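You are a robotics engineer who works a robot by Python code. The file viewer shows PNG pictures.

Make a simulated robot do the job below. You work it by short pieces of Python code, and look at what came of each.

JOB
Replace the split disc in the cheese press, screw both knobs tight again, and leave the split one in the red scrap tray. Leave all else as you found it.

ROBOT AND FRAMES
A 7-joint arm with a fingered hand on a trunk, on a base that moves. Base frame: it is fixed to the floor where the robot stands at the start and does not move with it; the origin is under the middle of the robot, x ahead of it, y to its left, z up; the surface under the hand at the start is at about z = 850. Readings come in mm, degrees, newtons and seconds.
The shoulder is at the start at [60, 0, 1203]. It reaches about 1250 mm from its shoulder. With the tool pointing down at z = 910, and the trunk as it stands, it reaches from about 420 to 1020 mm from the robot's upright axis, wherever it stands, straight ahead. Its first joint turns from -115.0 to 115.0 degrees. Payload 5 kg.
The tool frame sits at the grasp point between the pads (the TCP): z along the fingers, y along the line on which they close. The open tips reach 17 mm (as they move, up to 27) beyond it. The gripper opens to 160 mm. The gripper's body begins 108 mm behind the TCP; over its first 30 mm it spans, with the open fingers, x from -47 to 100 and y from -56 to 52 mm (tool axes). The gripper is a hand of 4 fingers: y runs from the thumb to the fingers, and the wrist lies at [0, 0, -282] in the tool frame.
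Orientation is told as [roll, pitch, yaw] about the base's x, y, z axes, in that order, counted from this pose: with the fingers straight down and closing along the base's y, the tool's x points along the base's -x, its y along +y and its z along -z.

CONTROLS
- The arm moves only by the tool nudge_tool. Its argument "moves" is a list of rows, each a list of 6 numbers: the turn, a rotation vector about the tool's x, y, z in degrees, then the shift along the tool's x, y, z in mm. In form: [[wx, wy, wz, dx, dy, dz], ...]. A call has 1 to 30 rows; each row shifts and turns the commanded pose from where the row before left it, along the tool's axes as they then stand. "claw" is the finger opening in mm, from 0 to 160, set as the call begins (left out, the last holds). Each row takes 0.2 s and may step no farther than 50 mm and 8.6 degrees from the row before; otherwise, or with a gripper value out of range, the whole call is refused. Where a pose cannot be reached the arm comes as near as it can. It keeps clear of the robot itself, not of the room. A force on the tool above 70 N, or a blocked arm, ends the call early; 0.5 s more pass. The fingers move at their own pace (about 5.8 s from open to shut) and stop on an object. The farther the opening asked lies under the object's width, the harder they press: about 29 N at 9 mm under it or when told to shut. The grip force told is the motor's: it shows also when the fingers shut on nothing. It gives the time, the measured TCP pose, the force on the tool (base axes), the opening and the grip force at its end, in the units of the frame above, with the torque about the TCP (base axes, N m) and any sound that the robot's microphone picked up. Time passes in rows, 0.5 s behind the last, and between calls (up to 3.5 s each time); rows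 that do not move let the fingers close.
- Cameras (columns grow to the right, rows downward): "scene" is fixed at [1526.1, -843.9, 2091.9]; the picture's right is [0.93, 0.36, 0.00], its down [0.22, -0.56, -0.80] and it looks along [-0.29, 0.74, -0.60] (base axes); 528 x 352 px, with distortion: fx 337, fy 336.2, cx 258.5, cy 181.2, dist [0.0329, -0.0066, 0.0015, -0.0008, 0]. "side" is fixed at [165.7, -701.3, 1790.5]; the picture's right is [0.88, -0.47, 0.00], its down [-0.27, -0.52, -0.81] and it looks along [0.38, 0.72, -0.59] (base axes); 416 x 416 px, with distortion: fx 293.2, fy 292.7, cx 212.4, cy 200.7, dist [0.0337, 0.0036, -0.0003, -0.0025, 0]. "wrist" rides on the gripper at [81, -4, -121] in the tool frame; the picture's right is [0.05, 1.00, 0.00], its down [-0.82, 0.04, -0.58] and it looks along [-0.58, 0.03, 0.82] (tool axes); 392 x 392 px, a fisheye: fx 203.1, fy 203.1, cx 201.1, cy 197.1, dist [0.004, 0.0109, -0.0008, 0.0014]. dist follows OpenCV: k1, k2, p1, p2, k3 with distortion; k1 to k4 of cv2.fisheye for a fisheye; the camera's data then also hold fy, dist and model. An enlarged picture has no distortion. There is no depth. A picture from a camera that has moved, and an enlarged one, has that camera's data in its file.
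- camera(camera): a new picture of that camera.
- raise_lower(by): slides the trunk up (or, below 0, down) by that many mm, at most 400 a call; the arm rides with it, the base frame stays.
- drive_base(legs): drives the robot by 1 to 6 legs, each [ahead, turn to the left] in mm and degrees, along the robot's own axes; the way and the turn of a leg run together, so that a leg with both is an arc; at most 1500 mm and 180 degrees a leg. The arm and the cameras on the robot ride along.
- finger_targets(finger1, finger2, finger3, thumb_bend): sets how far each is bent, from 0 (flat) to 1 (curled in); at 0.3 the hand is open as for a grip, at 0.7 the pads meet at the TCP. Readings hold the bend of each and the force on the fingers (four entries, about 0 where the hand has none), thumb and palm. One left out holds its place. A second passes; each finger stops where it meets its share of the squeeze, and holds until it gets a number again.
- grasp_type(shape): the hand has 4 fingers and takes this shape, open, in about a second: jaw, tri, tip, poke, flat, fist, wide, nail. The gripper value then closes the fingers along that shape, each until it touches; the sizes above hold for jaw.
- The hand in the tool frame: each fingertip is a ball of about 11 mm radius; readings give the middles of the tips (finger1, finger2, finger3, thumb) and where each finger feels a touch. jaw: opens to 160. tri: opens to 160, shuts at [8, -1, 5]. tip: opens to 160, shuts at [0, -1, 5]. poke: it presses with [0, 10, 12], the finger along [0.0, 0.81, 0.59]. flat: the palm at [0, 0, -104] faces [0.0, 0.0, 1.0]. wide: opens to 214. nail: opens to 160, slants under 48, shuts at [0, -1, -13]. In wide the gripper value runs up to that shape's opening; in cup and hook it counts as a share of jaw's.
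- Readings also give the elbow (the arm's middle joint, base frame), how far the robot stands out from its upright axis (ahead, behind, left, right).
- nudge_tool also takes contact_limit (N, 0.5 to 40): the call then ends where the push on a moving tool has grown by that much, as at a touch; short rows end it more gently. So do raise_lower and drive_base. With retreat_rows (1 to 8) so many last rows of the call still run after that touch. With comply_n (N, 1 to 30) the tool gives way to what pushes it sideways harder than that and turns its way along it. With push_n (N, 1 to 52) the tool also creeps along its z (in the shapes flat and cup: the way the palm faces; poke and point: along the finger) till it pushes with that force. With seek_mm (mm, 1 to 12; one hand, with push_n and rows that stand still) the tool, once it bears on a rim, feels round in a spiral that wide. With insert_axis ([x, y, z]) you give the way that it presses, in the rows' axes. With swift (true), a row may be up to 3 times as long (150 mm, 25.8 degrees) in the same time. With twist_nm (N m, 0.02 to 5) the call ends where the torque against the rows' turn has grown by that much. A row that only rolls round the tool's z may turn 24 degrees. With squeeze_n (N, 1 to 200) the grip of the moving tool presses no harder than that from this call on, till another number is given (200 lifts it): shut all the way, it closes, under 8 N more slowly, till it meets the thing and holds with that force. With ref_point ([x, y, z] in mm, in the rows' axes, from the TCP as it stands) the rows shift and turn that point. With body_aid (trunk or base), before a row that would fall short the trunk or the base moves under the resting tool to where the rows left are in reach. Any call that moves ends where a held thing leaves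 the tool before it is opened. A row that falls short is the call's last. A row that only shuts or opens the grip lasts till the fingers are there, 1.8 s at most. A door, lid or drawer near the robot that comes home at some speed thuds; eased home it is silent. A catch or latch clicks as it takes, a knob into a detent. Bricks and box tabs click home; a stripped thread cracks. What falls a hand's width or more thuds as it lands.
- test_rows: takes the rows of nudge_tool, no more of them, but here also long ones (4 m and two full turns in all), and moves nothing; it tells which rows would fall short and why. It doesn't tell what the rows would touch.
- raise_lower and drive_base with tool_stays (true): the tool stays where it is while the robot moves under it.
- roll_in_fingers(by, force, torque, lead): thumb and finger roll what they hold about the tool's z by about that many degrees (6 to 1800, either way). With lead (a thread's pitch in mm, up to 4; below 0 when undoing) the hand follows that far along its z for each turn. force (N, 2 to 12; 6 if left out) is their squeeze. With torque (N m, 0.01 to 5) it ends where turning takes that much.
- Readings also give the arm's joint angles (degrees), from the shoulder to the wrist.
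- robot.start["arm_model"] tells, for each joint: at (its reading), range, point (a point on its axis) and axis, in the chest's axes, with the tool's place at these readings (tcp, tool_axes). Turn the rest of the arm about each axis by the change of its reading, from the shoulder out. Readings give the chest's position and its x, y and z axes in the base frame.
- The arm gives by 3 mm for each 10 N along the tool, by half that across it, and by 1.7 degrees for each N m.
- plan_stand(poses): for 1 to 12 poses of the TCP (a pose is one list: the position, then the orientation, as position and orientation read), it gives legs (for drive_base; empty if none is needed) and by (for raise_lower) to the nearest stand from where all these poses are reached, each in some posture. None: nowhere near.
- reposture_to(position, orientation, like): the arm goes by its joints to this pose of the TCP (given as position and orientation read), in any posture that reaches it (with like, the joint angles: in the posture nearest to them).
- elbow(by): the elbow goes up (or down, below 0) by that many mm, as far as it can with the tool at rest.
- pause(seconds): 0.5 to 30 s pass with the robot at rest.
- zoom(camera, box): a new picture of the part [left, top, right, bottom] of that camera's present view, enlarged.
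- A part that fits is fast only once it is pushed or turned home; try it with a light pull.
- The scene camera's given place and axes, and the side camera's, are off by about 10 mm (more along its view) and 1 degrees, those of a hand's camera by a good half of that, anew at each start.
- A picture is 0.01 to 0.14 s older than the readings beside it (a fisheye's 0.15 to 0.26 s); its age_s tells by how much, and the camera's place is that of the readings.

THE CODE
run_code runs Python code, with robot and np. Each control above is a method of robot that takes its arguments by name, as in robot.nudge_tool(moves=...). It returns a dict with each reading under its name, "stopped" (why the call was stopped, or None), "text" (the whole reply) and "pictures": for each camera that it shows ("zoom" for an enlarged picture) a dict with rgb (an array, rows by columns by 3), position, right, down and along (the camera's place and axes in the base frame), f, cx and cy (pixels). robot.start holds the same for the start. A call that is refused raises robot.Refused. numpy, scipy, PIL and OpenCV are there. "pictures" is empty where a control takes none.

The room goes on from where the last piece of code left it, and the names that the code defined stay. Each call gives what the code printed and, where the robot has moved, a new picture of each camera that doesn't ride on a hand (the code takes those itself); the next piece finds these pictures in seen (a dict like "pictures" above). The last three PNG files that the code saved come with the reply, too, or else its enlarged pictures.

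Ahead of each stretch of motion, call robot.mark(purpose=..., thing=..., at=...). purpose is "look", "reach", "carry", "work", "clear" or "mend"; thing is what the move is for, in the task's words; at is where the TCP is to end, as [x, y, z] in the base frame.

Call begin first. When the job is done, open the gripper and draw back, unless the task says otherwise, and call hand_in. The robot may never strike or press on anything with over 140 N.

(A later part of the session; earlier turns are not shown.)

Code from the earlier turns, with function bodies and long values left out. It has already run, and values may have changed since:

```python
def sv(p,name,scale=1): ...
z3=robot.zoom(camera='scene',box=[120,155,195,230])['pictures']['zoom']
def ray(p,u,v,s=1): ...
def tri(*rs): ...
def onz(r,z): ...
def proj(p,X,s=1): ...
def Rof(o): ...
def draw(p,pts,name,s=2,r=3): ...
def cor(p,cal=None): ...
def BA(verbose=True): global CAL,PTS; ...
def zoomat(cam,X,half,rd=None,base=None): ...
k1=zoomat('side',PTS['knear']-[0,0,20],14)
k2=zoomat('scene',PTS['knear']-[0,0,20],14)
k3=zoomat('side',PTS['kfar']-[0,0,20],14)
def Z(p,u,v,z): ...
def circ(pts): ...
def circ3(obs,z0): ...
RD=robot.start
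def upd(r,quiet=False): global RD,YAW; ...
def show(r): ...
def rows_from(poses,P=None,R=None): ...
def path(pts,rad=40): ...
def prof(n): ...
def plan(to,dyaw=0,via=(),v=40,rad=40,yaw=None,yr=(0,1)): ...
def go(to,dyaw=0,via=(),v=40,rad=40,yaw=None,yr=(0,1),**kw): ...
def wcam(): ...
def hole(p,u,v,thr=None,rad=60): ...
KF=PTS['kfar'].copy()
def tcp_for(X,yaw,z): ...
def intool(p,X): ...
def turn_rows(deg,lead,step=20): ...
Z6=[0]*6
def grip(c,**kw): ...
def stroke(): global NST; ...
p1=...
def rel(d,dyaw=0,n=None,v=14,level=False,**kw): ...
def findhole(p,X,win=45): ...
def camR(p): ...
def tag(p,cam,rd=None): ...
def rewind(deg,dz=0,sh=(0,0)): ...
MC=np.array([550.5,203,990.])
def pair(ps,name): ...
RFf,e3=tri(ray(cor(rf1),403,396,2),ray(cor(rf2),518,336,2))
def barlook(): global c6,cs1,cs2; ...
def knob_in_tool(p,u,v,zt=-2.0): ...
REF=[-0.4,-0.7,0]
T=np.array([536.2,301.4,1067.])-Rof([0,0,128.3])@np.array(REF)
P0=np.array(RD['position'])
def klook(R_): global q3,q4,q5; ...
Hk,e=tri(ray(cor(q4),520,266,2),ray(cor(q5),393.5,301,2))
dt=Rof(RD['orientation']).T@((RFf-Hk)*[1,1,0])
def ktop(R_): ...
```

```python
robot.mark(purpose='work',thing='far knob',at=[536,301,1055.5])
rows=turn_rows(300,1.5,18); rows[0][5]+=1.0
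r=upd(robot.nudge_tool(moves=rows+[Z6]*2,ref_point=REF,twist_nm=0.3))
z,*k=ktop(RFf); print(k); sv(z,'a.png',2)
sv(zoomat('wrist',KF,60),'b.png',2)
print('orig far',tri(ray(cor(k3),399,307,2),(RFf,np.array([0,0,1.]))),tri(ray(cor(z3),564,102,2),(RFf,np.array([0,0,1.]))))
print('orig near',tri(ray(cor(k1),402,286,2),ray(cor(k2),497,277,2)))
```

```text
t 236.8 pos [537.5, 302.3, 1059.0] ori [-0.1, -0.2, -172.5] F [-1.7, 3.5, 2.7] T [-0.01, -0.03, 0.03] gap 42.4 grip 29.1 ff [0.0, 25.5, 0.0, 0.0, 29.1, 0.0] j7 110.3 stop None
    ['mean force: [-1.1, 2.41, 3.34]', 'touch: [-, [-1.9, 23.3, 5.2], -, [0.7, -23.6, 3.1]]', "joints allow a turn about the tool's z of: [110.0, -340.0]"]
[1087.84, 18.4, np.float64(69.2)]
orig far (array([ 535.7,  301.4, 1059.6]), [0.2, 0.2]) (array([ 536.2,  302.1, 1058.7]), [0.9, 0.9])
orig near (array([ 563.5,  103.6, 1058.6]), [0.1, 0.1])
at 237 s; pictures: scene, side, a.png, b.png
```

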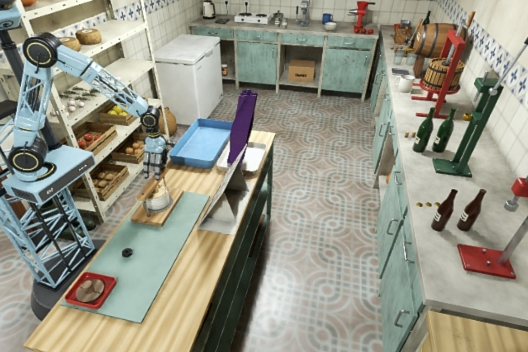

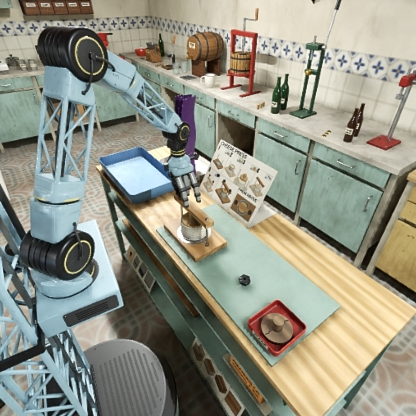

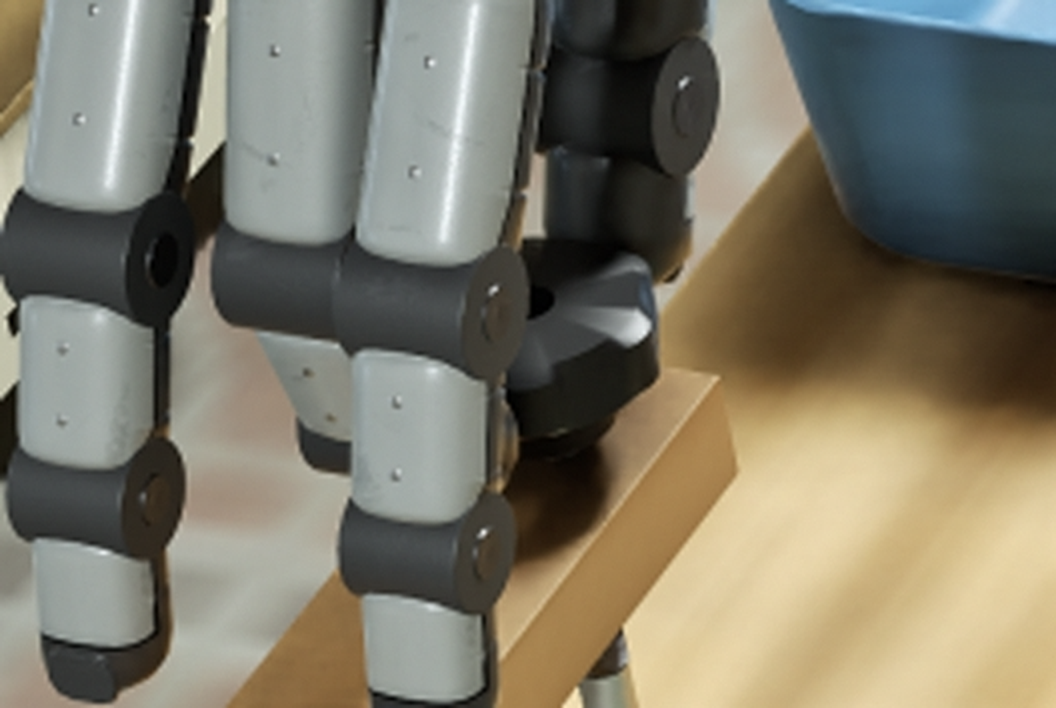

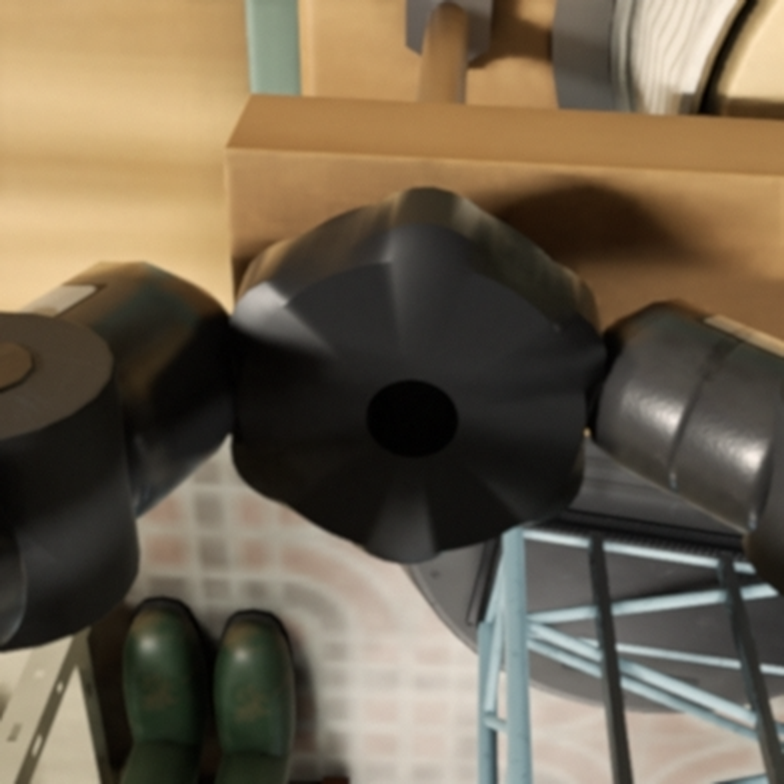

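```python
def screw(R_,first=False,tw=0.25,step=20,sh=(0,0)):
    rewind(-300,-0.8 if first else 0,sh)
    z,*k=ktop(R_); print('TOP',k); sv(z,'a.png',2)
    return upd(robot.nudge_tool(moves=turn_rows(300,1.4,step)+[Z6]*2,ref_point=REF,twist_nm=tw))
r=screw(RFf,True)
if not r['stopped'] and abs(r['mean force'][2])<6: r=screw(RFf)
sv(zoomat('scene',RFf+[0,0,5],12),'b.png',2);sv(zoomat('side',MC+[0,0,20],32),'c.png',2)
```

```text
t 238.7 pos [537.6, 302.4, 1058.8] ori [-0.1, -0.2, -172.5] F [0.9, 0.0, -0.1] T [0.03, 0.0, -0.01] gap 56.6 grip 0.0 ff [0.0, 0.0, 0.0, 0.0, 0.0, 0.0] j7 110.4 stop None
    ['mean force: [-0.37, 0.15, 0.87]', "joints allow a turn about the tool's z of: [110.0, -340.0]"]
t 242.6 pos [536.7, 301.0, 1060.1] ori [0.2, 0.1, 128.1] F [-0.9, 0.0, -0.4] T [-0.01, 0.0, 0.05] gap 55.2 grip 0.1 ff [0.0, 0.0, 0.1, 0.0, 0.1, 0.0] j7 -151.2 stop None
    ["joints allow a turn about the tool's z of: [360.0, -40.0]"]
t 244.4 pos [537.0, 301.3, 1058.4] ori [0.3, 0.1, 128.0] F [3.1, 0.7, 0.3] T [-0.04, 0.02, 0.05] gap 40.9 grip 28.6 ff [0.0, 25.0, 0.0, 0.1, 27.3, 0.1] j7 -151.1 stop None
    ['mean force: [0.9, 0.41, -0.07]', 'touch: [-, [-1.2, 21.4, 6.0], -, [1.0, -23.2, 3.0]]', "joints allow a turn about the tool's z of: [360.0, -40.0]"]
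TOP [1062.46, 0.4, np.float64(21.1)]
t 248.5 pos [536.5, 301.8, 1057.5] ori [0.2, -0.2, -172.0] F [4.5, 1.2, -0.4] T [-0.05, -0.03, 0.07] gap 40.7 grip 28.6 ff [0.0, 25.9, 0.0, 0.0, 26.3, 0.0] j7 110.0 stop None
    ['mean force: [3.86, 2.41, 0.04]', 'touch: [-, [-1.8, 22.4, 5.7], -, [1.7, -24.6, 4.1]]', "joints allow a turn about the tool's z of: [110.0, -340.0]"]
t 251.4 pos [536.7, 300.6, 1055.7] ori [0.2, -0.1, -171.9] F [0.9, 0.6, -0.5] T [0.01, 0.02, -0.02] gap 57.4 grip 0.1 ff [0.1, 0.0, 0.1, 0.0, 0.0, 0.1] j7 110.0 stop None
    ['mean force: [0.17, 0.0, 0.23]', "joints allow a turn about the tool's z of: [110.0, -340.0]"]
t 255.2 pos [536.6, 299.6, 1059.0] ori [0.1, 0.0, 128.5] F [-0.9, -0.5, 0.6] T [0.04, 0.05, -0.03] gap 57.2 grip 0.1 ff [0.0, 0.1, 0.0, 0.0, 0.0, 0.0] j7 -152.1 stop None
    ["joints allow a turn about the tool's z of: [360.0, -40.0]"]
t 256.7 pos [537.1, 301.1, 1057.5] ori [0.3, -0.1, 128.3] F [2.0, 1.9, -0.2] T [-0.03, -0.01, 0.02] gap 41.7 grip 28.9 ff [0.0, 24.9, 0.1, 0.1, 26.4, 0.0] j7 -151.8 stop None
    ['mean force: [0.75, 0.41, -0.09]', 'touch: [-, [-1.2, 22.3, 4.6], -, [1.3, -22.4, 2.9]]', "joints allow a turn about the tool's z of: [360.0, -40.0]"]
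TOP [1061.25, 0.8, np.float64(21.1)]
t 260.9 pos [537.9, 301.3, 1056.8] ori [0.1, 0.0, -172.2] F [0.2, 3.5, 0.1] T [-0.05, -0.02, 0.03] gap 41.0 grip 29.0 ff [0.0, 24.9, 0.1, 0.0, 28.8, 0.1] j7 109.3 stop None
    ['mean force: [-0.3, 4.05, -0.34]', 'touch: [-, [-1.7, 22.0, 5.0], -, [1.2, -22.7, 2.6]]', "joints allow a turn about the tool's z of: [110.0, -340.0]"]
at 261 s; pictures: scene, side, a.png, b.png, c.png
```

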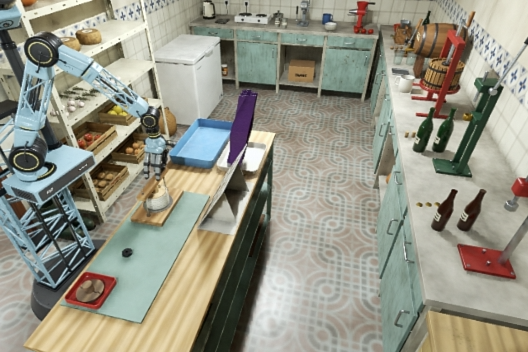

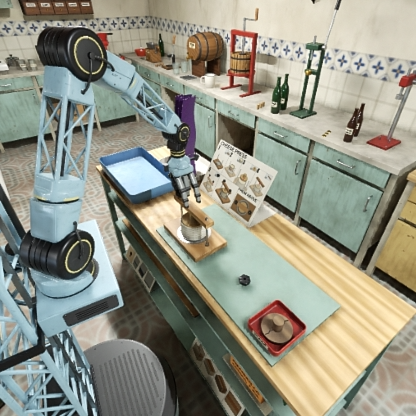

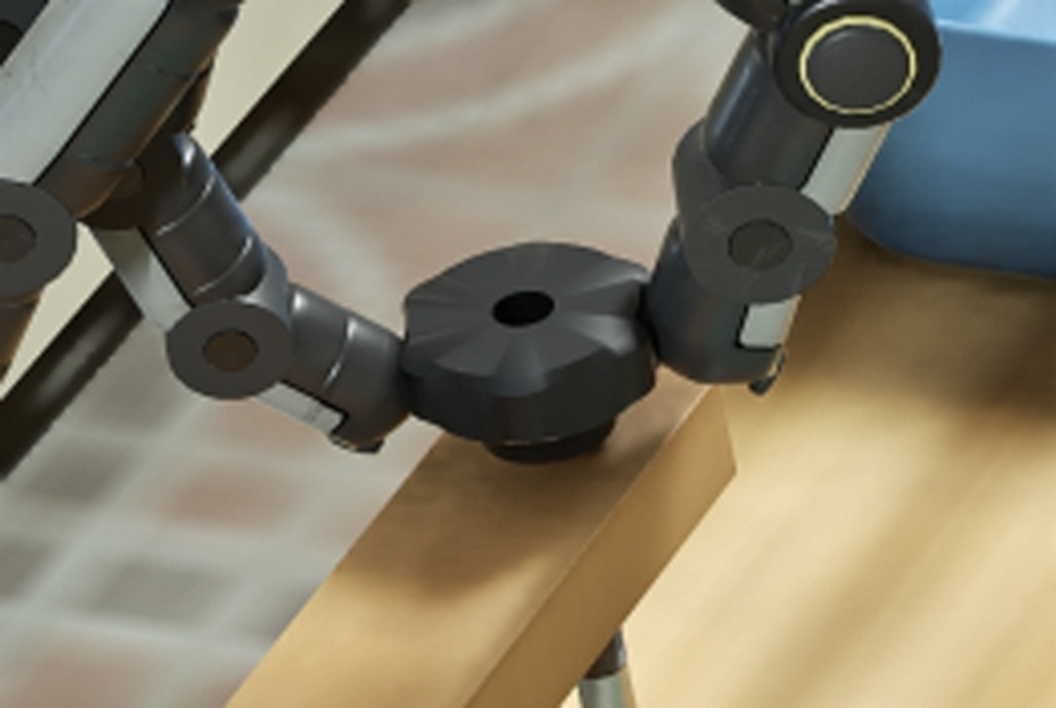

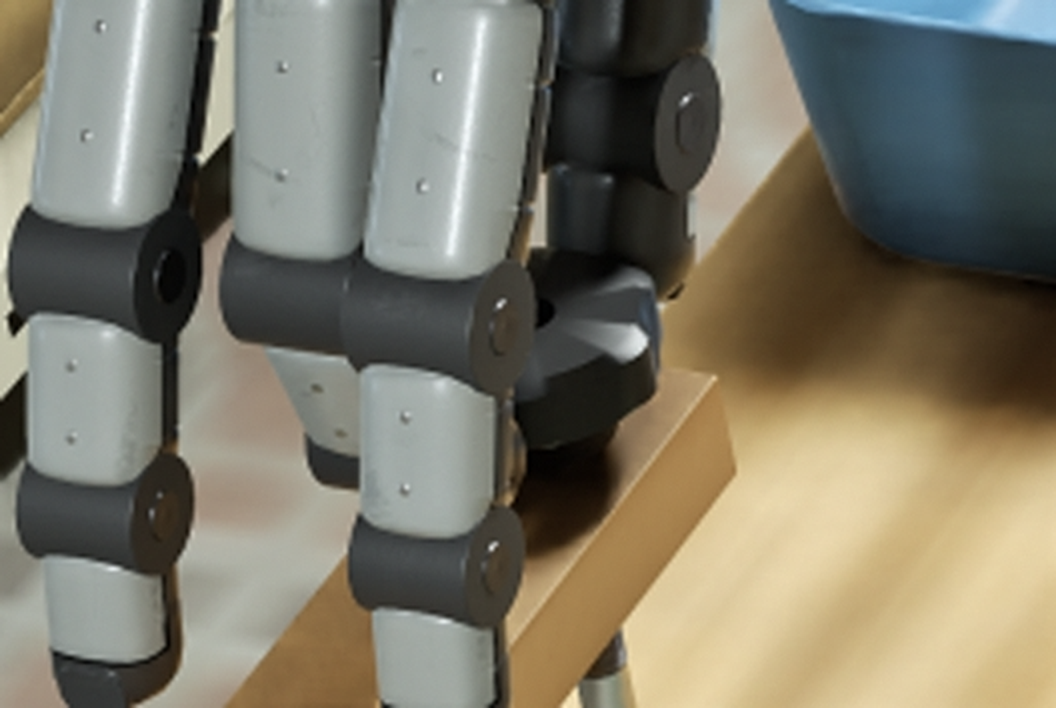

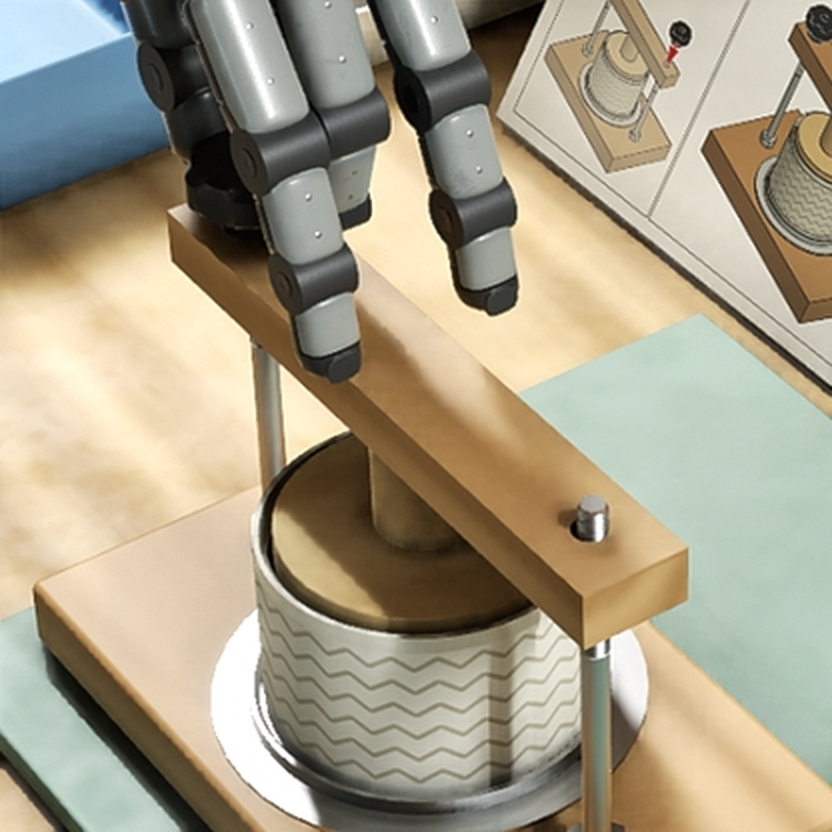

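```python
r=screw(RFf,True,tw=0.25,step=14)
sv(zoomat('scene',MC+[0,0,20],28),'b.png',2);sv(zoomat('wrist',KF,60),'c.png',2)
```

```text
t 263.0 pos [537.9, 301.5, 1056.6] ori [0.0, 0.0, -172.3] F [1.1, -0.3, -0.2] T [0.03, 0.0, 0.02] gap 57.5 grip 0.1 ff [0.1, 0.0, 0.0, 0.0, 0.1, 0.1] j7 109.5 stop None
    ['mean force: [-0.06, 0.33, 0.46]', "joints allow a turn about the tool's z of: [110.0, -340.0]"]
t 266.8 pos [534.7, 299.8, 1058.6] ori [0.3, 0.2, 128.2] F [-0.3, -0.4, 0.0] T [-0.01, 0.02, -0.02] gap 57.5 grip 0.1 ff [0.1, 0.0, 0.1, 0.0, 0.0, 0.1] j7 -152.8 stop None
    ["joints allow a turn about the tool's z of: [360.0, -40.0]"]
t 268.1 pos [535.7, 301.1, 1057.4] ori [0.3, 0.3, 128.1] F [2.5, 1.4, 0.1] T [0.02, 0.0, 0.06] gap 41.6 grip 28.6 ff [0.0, 24.6, 0.1, 0.0, 27.0, 0.1] j7 -152.7 stop None
    ['mean force: [0.78, 0.83, 0.06]', 'touch: [-, [-0.9, 22.1, 5.6], -, [1.1, -23.7, 2.4]]', "joints allow a turn about the tool's z of: [360.0, -40.0]"]
TOP [1060.0, 0.8, np.float64(21.1)]
t 273.5 pos [536.4, 301.1, 1055.5] ori [0.1, -0.2, -172.2] F [2.9, 0.2, 0.7] T [-0.07, -0.02, 0.02] gap 41.1 grip 29.3 ff [0.0, 27.0, 0.1, 0.1, 26.5, 0.0] j7 108.8 stop None
    ['mean force: [2.69, 0.66, 0.24]', 'touch: [-, [-1.1, 22.1, 5.0], -, [1.5, -22.7, 3.0]]', "joints allow a turn about the tool's z of: [110.0, -340.0]"]
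at 274 s; pictures: scene, side, a.png, b.png, c.png
```

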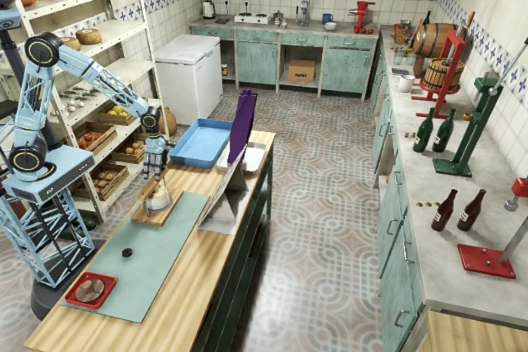

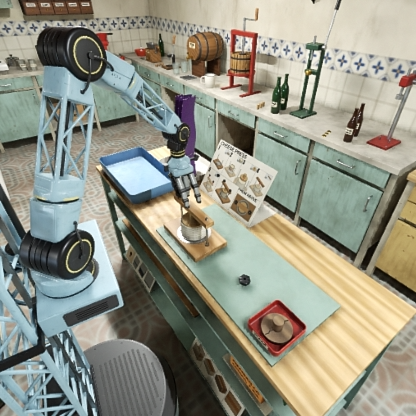

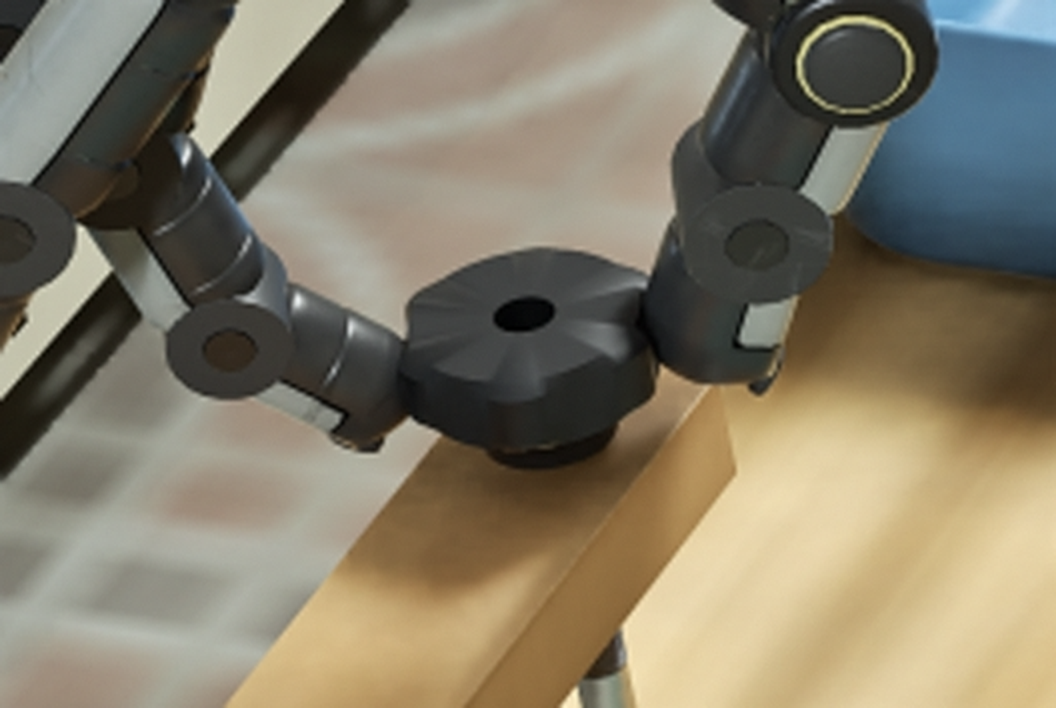

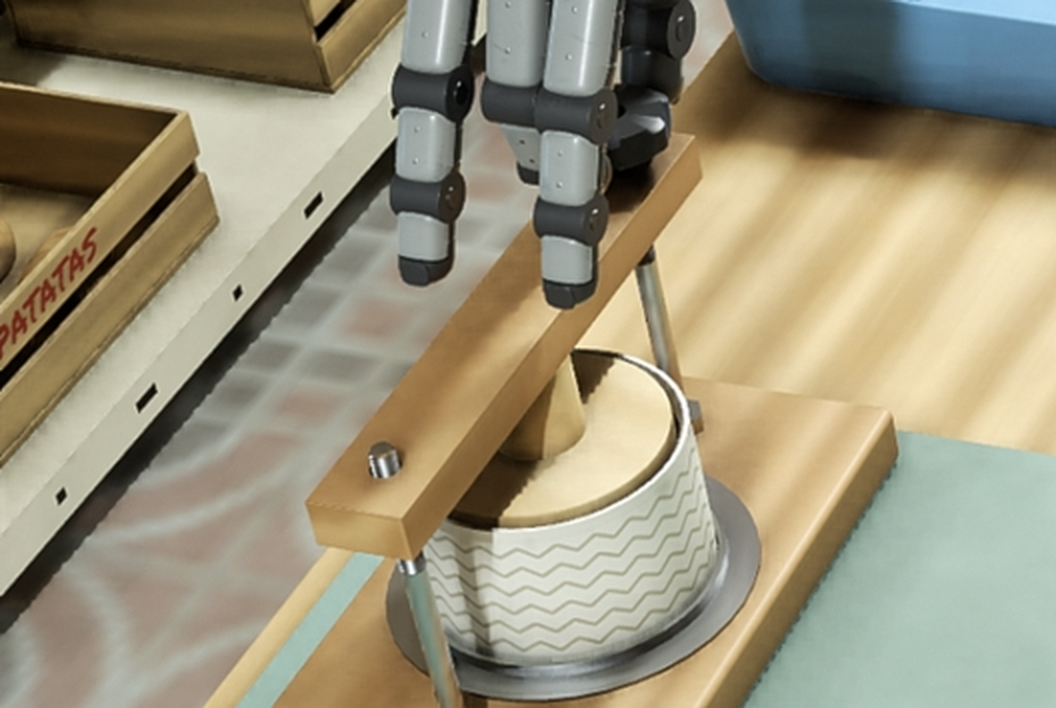

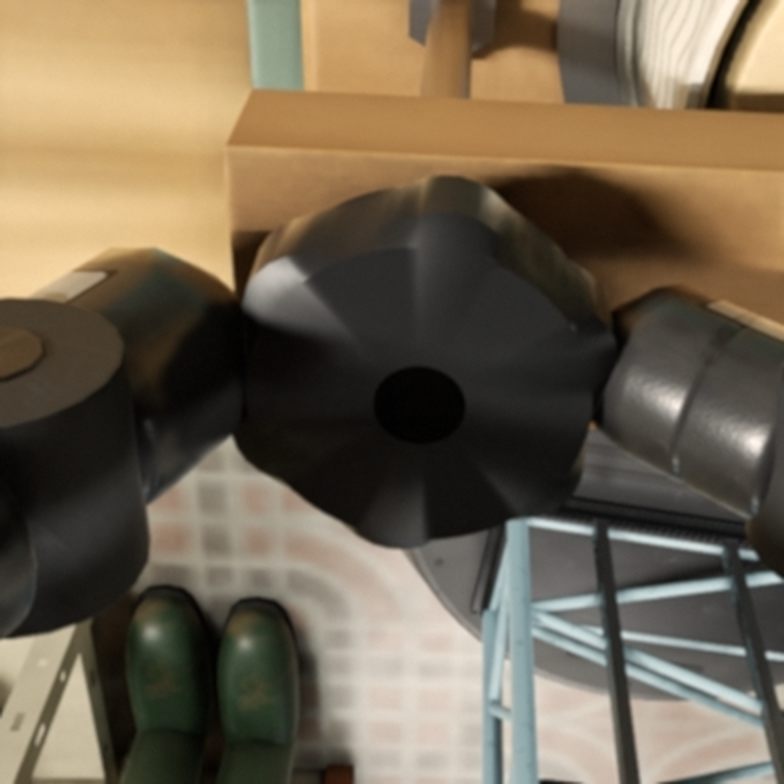

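```python
r=upd(robot.nudge_tool(moves=turn_rows(80,1.4,5)+[Z6]*2,ref_point=REF,twist_nm=0.35))
sv(zoomat('scene',MC+[0,0,20],28),'b.png',2);sv(zoomat('wrist',KF,60),'c.png',2)
z,*k=ktop(RFf); print('TOP',k); sv(z,'a.png',2)
```

```text
t 277.6 pos [535.4, 300.6, 1056.1] ori [0.6, 0.0, 108.3] F [0.2, 0.4, 0.1] T [0.01, 0.02, 0.03] gap 41.0 grip 28.9 ff [0.0, 26.2, 0.1, 0.0, 26.3, 0.0] j7 172.3 stop None
    ['mean force: [0.31, 0.14, 0.11]', 'touch: [-, [-1.2, 22.4, 5.2], -, [1.2, -23.9, 2.9]]', "joints allow a turn about the tool's z of: [30.0, -360.0]"]
TOP [1058.46, 0.8, np.float64(21.2)]
at 278 s; pictures: scene, side, b.png, c.png, a.png
```

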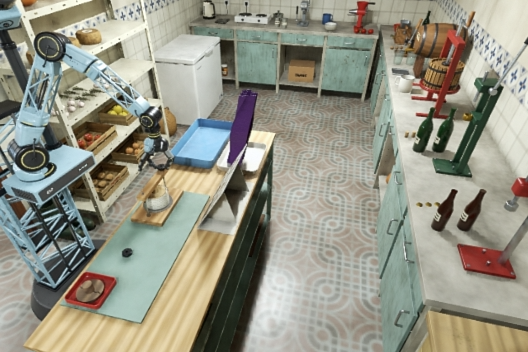

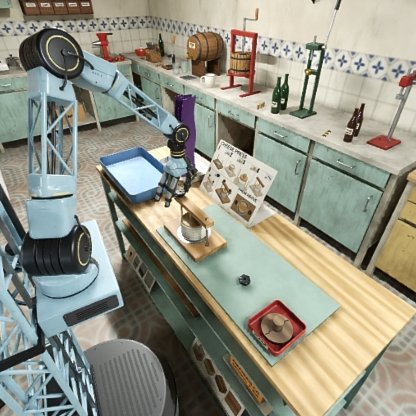

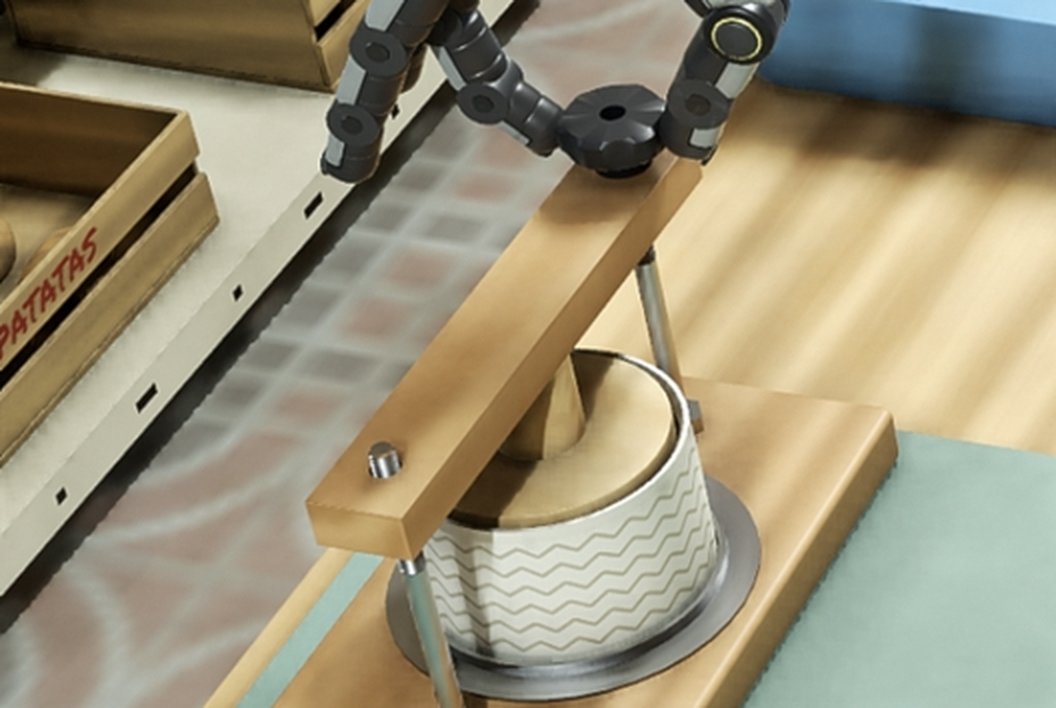

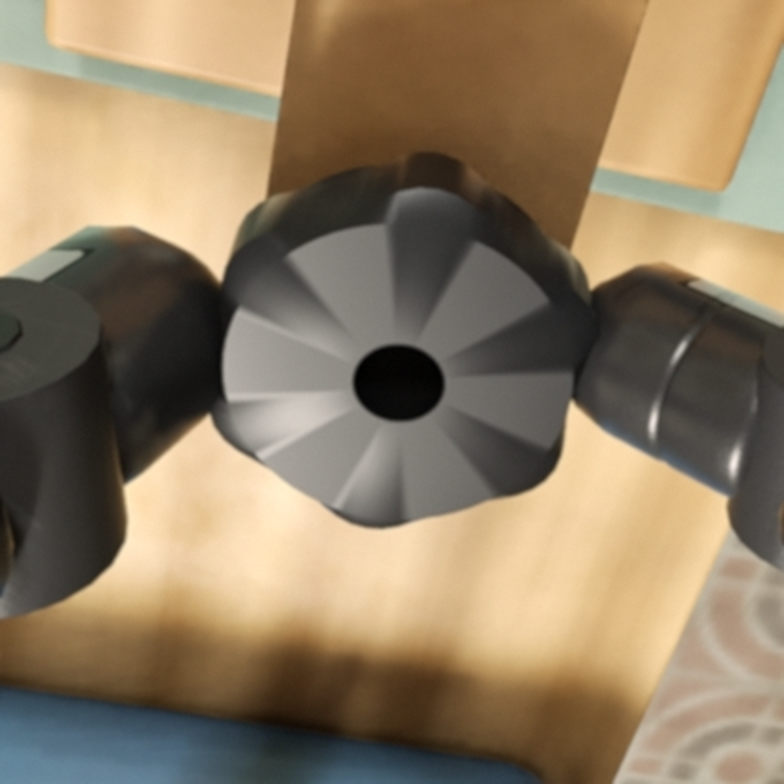

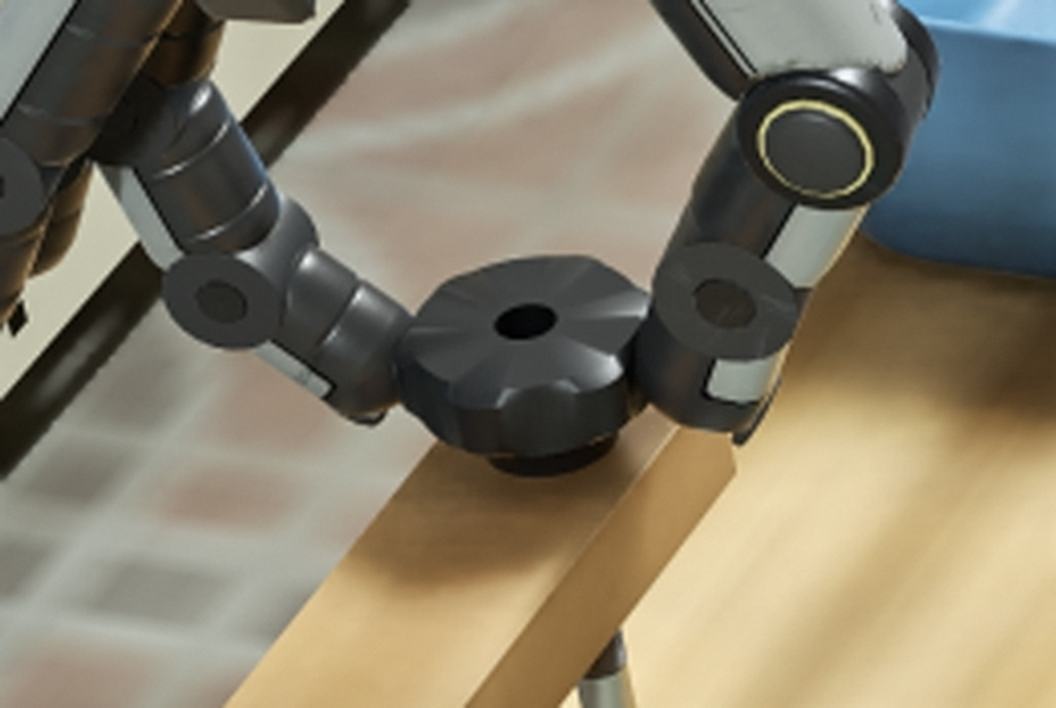

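```python
rewind(-292,-0.3)
r=upd(robot.nudge_tool(moves=turn_rows(200,1.4,8)+[Z6]*2,ref_point=REF,twist_nm=0.3))
sv(zoomat('scene',MC+[0,0,20],28),'b.png',2);sv(zoomat('wrist',KF,60),'c.png',2)
z,*k=ktop(RFf); print('TOP',k); sv(z,'a.png',2)
```

```text
t 279.3 pos [535.5, 300.9, 1056.3] ori [0.5, 0.1, 108.3] F [0.0, 0.0, -0.5] T [-0.01, 0.02, 0.04] gap 55.4 grip 0.3 ff [0.0, 0.1, 0.0, 0.1, 0.0, 0.0] j7 172.3 stop None
    ['mean force: [0.09, -0.26, -0.55]', "joints allow a turn about the tool's z of: [30.0, -360.0]"]
t 283.2 pos [535.3, 301.8, 1055.9] ori [-0.3, 0.1, 40.2] F [-0.1, 0.3, -0.2] T [-0.04, 0.01, 0.02] gap 55.4 grip 0.0 ff [0.0, 0.1, 0.0, 0.0, 0.1, 0.1] j7 -85.7 stop None
    ["joints allow a turn about the tool's z of: [330.0, -130.0]"]
t 285.0 pos [534.8, 301.4, 1054.2] ori [-0.2, 0.2, 40.2] F [-0.7, -1.4, -1.0] T [0.04, 0.04, 0.03] gap 42.4 grip 28.9 ff [0.1, 25.3, 0.0, 0.1, 26.0, 0.1] j7 -85.8 stop None
    ['mean force: [0.18, -0.43, 0.05]', 'touch: [-, [-0.7, 23.2, 5.6], -, [0.6, -24.3, 2.4]]', "joints allow a turn about the tool's z of: [330.0, -130.0]"]
t 290.6 pos [537.6, 301.9, 1055.0] ori [0.2, -0.2, -126.7] F [-0.4, 0.2, 0.2] T [-0.03, 0.0, -0.02] gap 40.5 grip 28.7 ff [0.0, 25.7, 0.1, 0.0, 26.4, 0.1] j7 62.4 stop stopped in row 24: the torque grew by the amount asked; the commanded pose is now the measured one
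    ['touch: [-, [-0.7, 22.6, 5.8], -, [-0.2, -23.2, 2.4]]', "joints allow a turn about the tool's z of: [160.0, -300.0]"]
TOP [1057.12, 3.2, np.float64(96.0)]
at 291 s; pictures: scene, side, b.png, c.png, a.png
```

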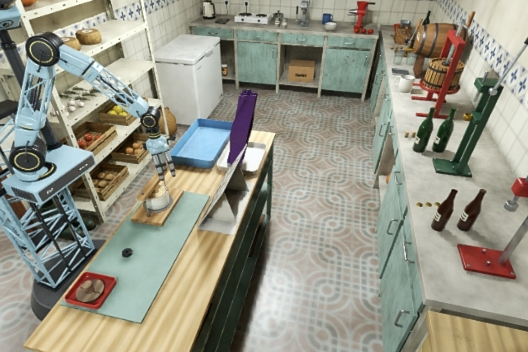

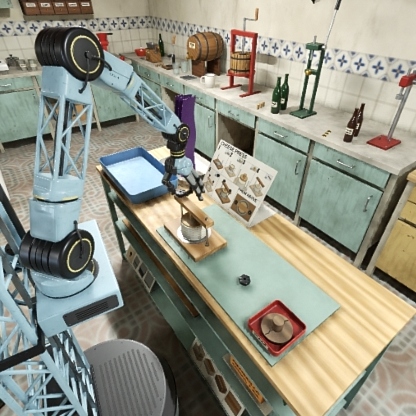

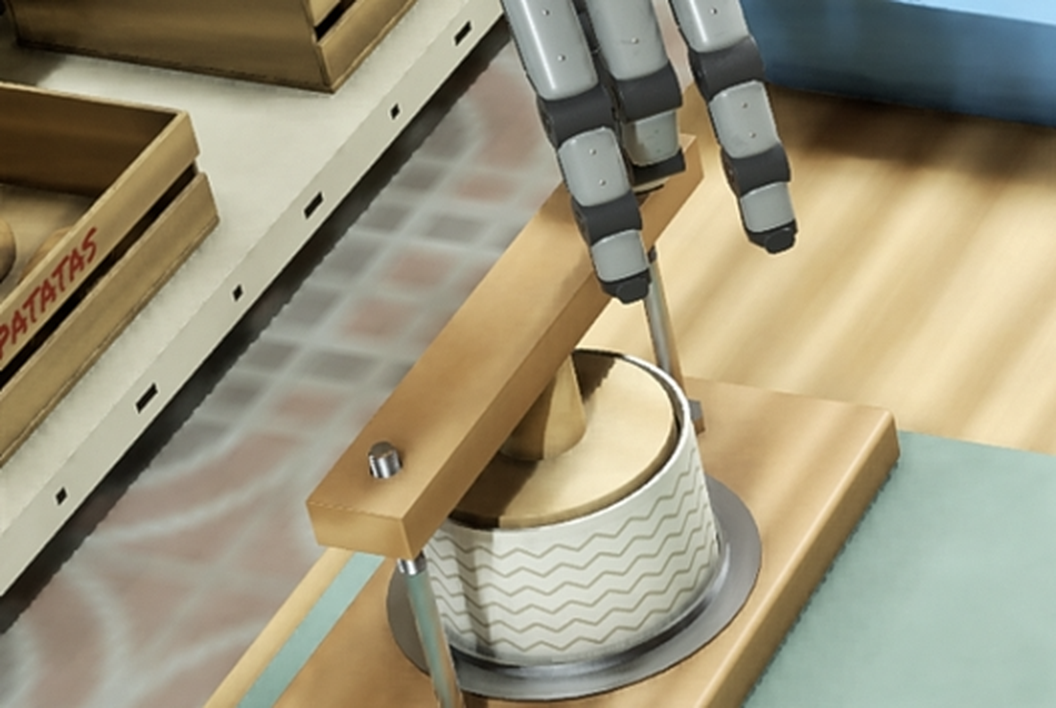

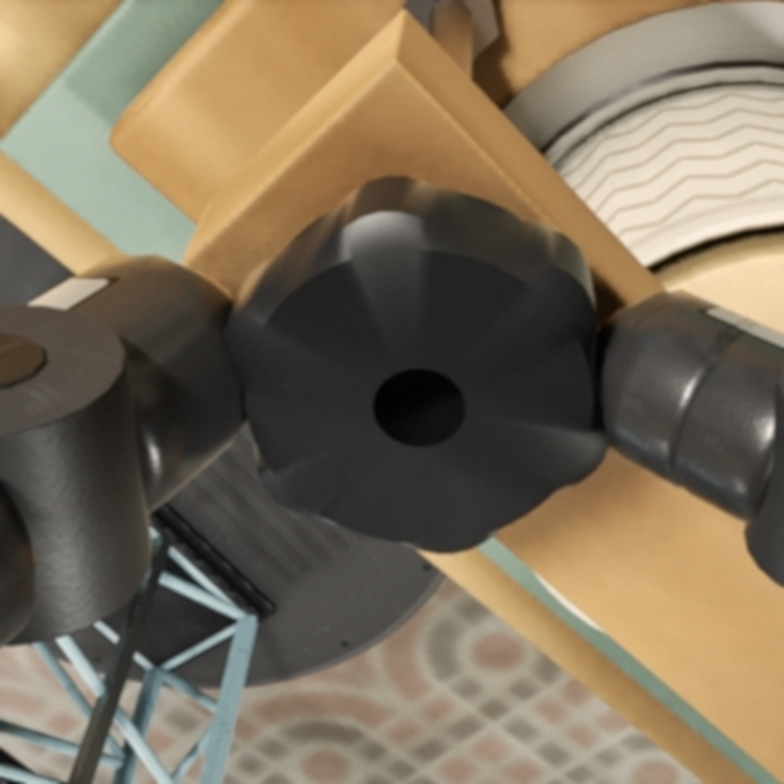

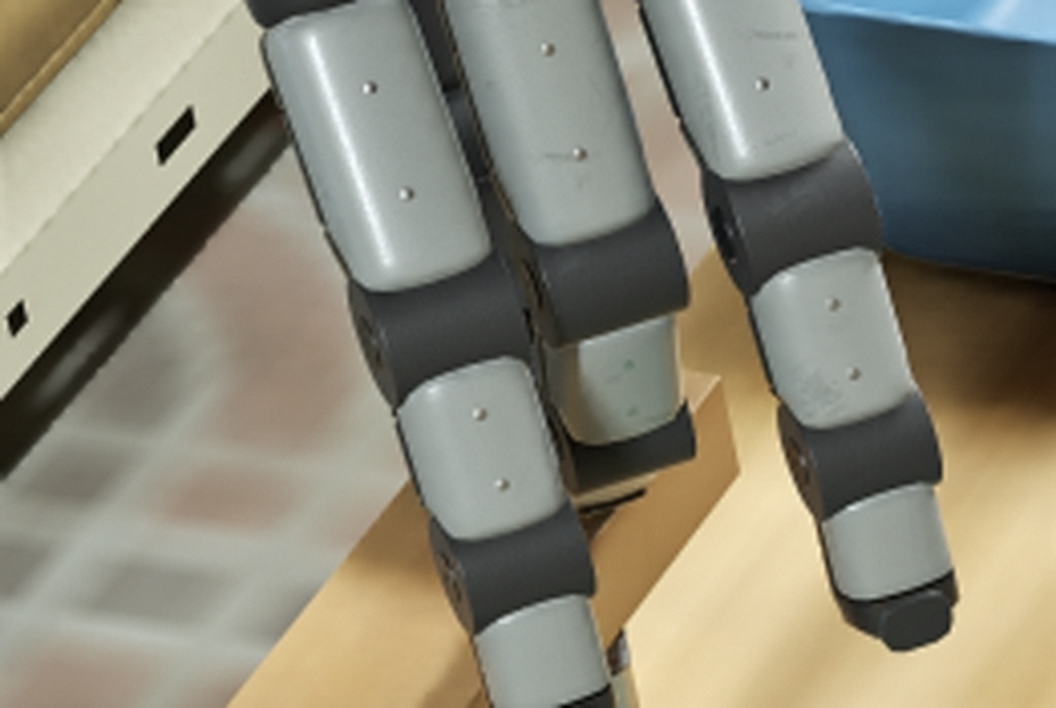

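```python
t0=zoomat('side',KF,10)
r=upd(robot.nudge_tool(moves=[[0,0,1.0,0,0,0]]*6+[Z6]*2,ref_point=REF,twist_nm=0.7))
t1=zoomat('side',KF,10); pair([t0,t1],'a.png'); sv(zoomat('wrist',KF,60),'c.png',2)
```

```text
t 293.5 pos [535.3, 301.8, 1054.3] ori [0.3, 0.0, -132.3] F [-3.5, 1.9, 0.7] T [0.02, -0.02, 0.54] gap 40.5 grip 29.1 ff [0.0, 25.0, 0.0, 0.0, 28.8, 0.1] j7 67.0 stop None
    ['mean force: [-3.5, 1.5, 0.71]', 'touch: [-, [0.2, 22.2, 6.2], -, [0.1, -22.7, 2.8]]', "joints allow a turn about the tool's z of: [150.0, -300.0]"]
at 294 s; pictures: scene, side, a.png, c.png
```

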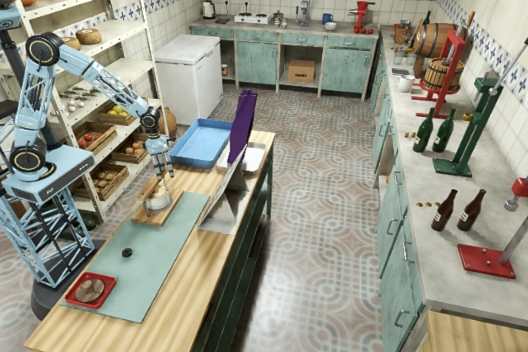

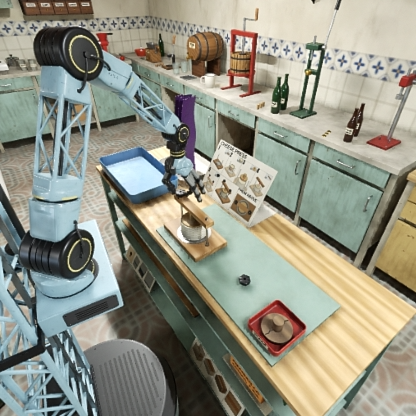

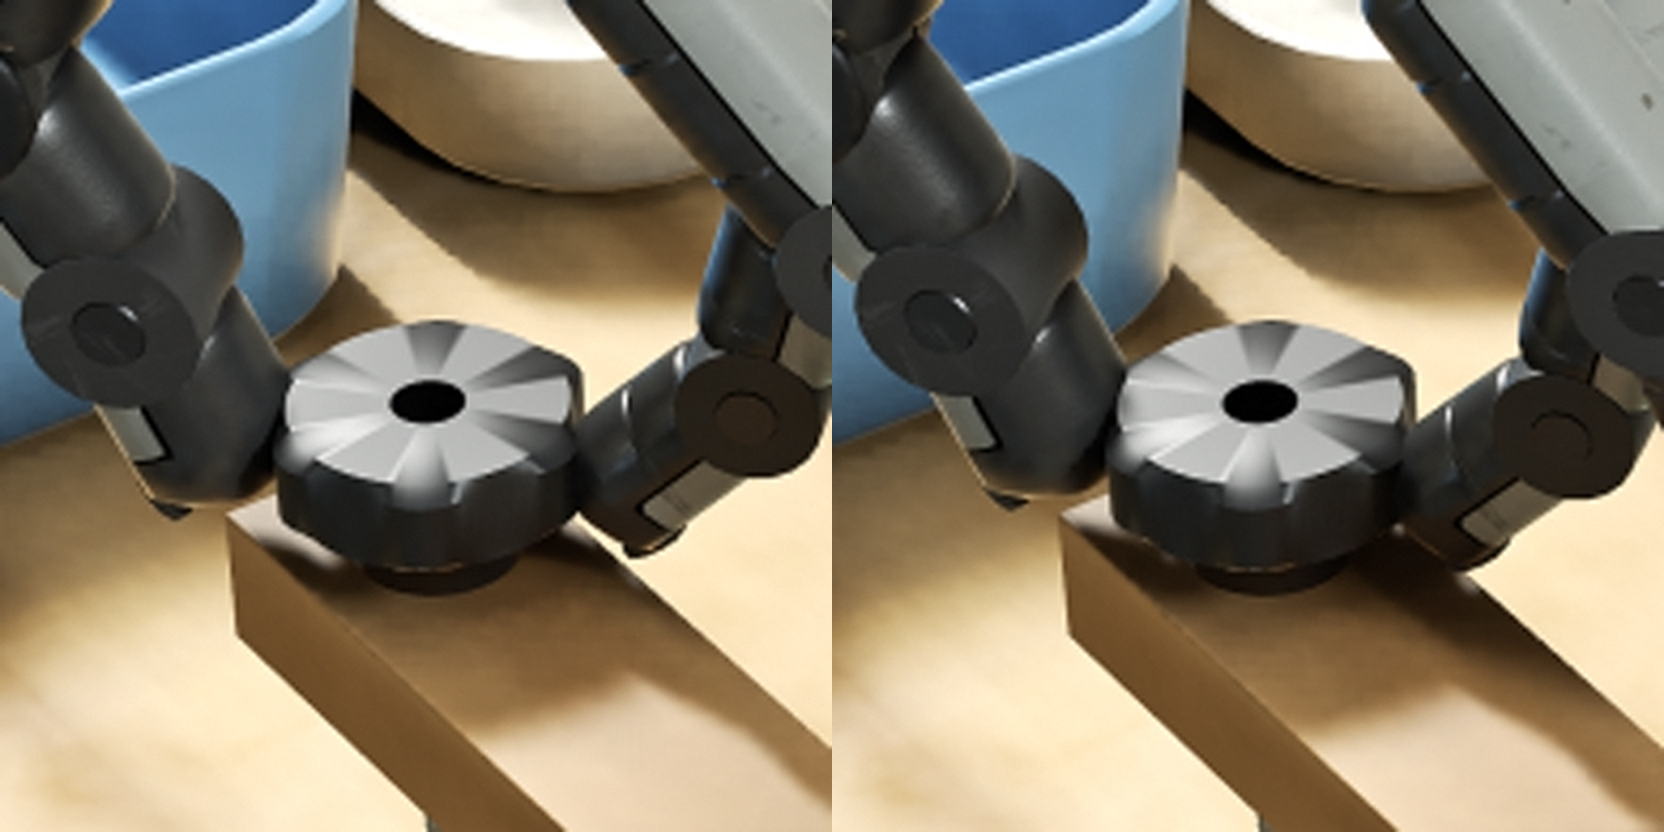

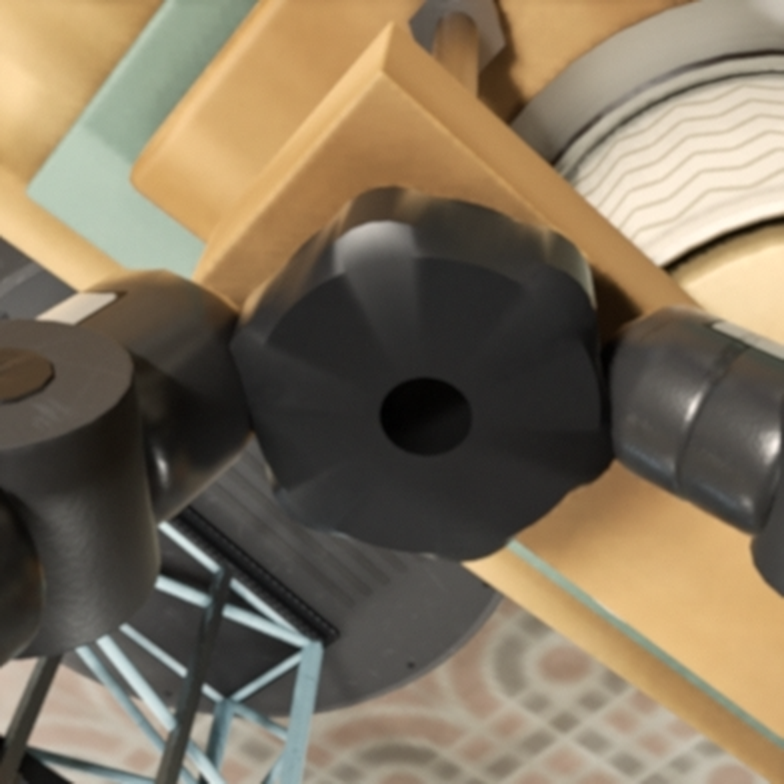

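```python
robot.mark(purpose='clear',thing='far knob',at=[536,301,1100])
grip(58)
K1=Z(p1,389,367,888.3); print(K1)
T=np.array([K1[0]+0.6,K1[1]+0.5,886.5])
robot.mark(purpose='reach',thing='near knob',at=T.tolist())
P0=np.array(RD['position'])
go(T+[0,0,38],80,yaw=-52,via=[P0+[0,0,70],[600,-80,1115],T+[0,0,120]],rad=45,v=40,yr=(0.08,0.9))
q1=zoomat('wrist',K1,45); draw(cor(q1),[K1],'a.png'); print(q1['P'],findhole(q1,K1))
z,*k=ktop(RFf); print('TOP',k); sv(z,'b.png',2)
pair([k3,zoomat('side',KF-[0,0,20],14)],'c.png')
```

```text
t 295.9 pos [537.4, 300.2, 1053.3] ori [0.3, 0.0, -133.1] F [-0.3, -0.3, 0.5] T [-0.01, 0.03, 0.03] gap 57.7 grip 0.0 ff [0.1, 0.0, 0.0, 0.0, 0.1, 0.0] j7 67.8 stop None
    ['mean force: [-1.04, 0.42, 0.38]', "joints allow a turn about the tool's z of: [150.0, -300.0]"]
[ 609.5 -121.7  888.3]
t 299.9 pos [609.0, -120.0, 924.8] ori [-0.3, 0.2, -52.2] F [0.1, -0.2, 0.3] T [-0.05, 0.04, 0.03] gap 57.7 grip 0.1 ff [0.0, 0.0, 0.0, 0.0, 0.0, 0.0] j7 -59.3 stop None
    ["joints allow a turn about the tool's z of: [280.0, -180.0]"]
[ 609.6 -120.9  924.4] (np.float64(399.4575033200531), np.float64(408.49734395750335), np.float64(43.78925386862803))
TOP [1057.57, 0.2, np.float64(21.1)]
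at 300 s; pictures: scene, side, a.png, b.png, c.png
```

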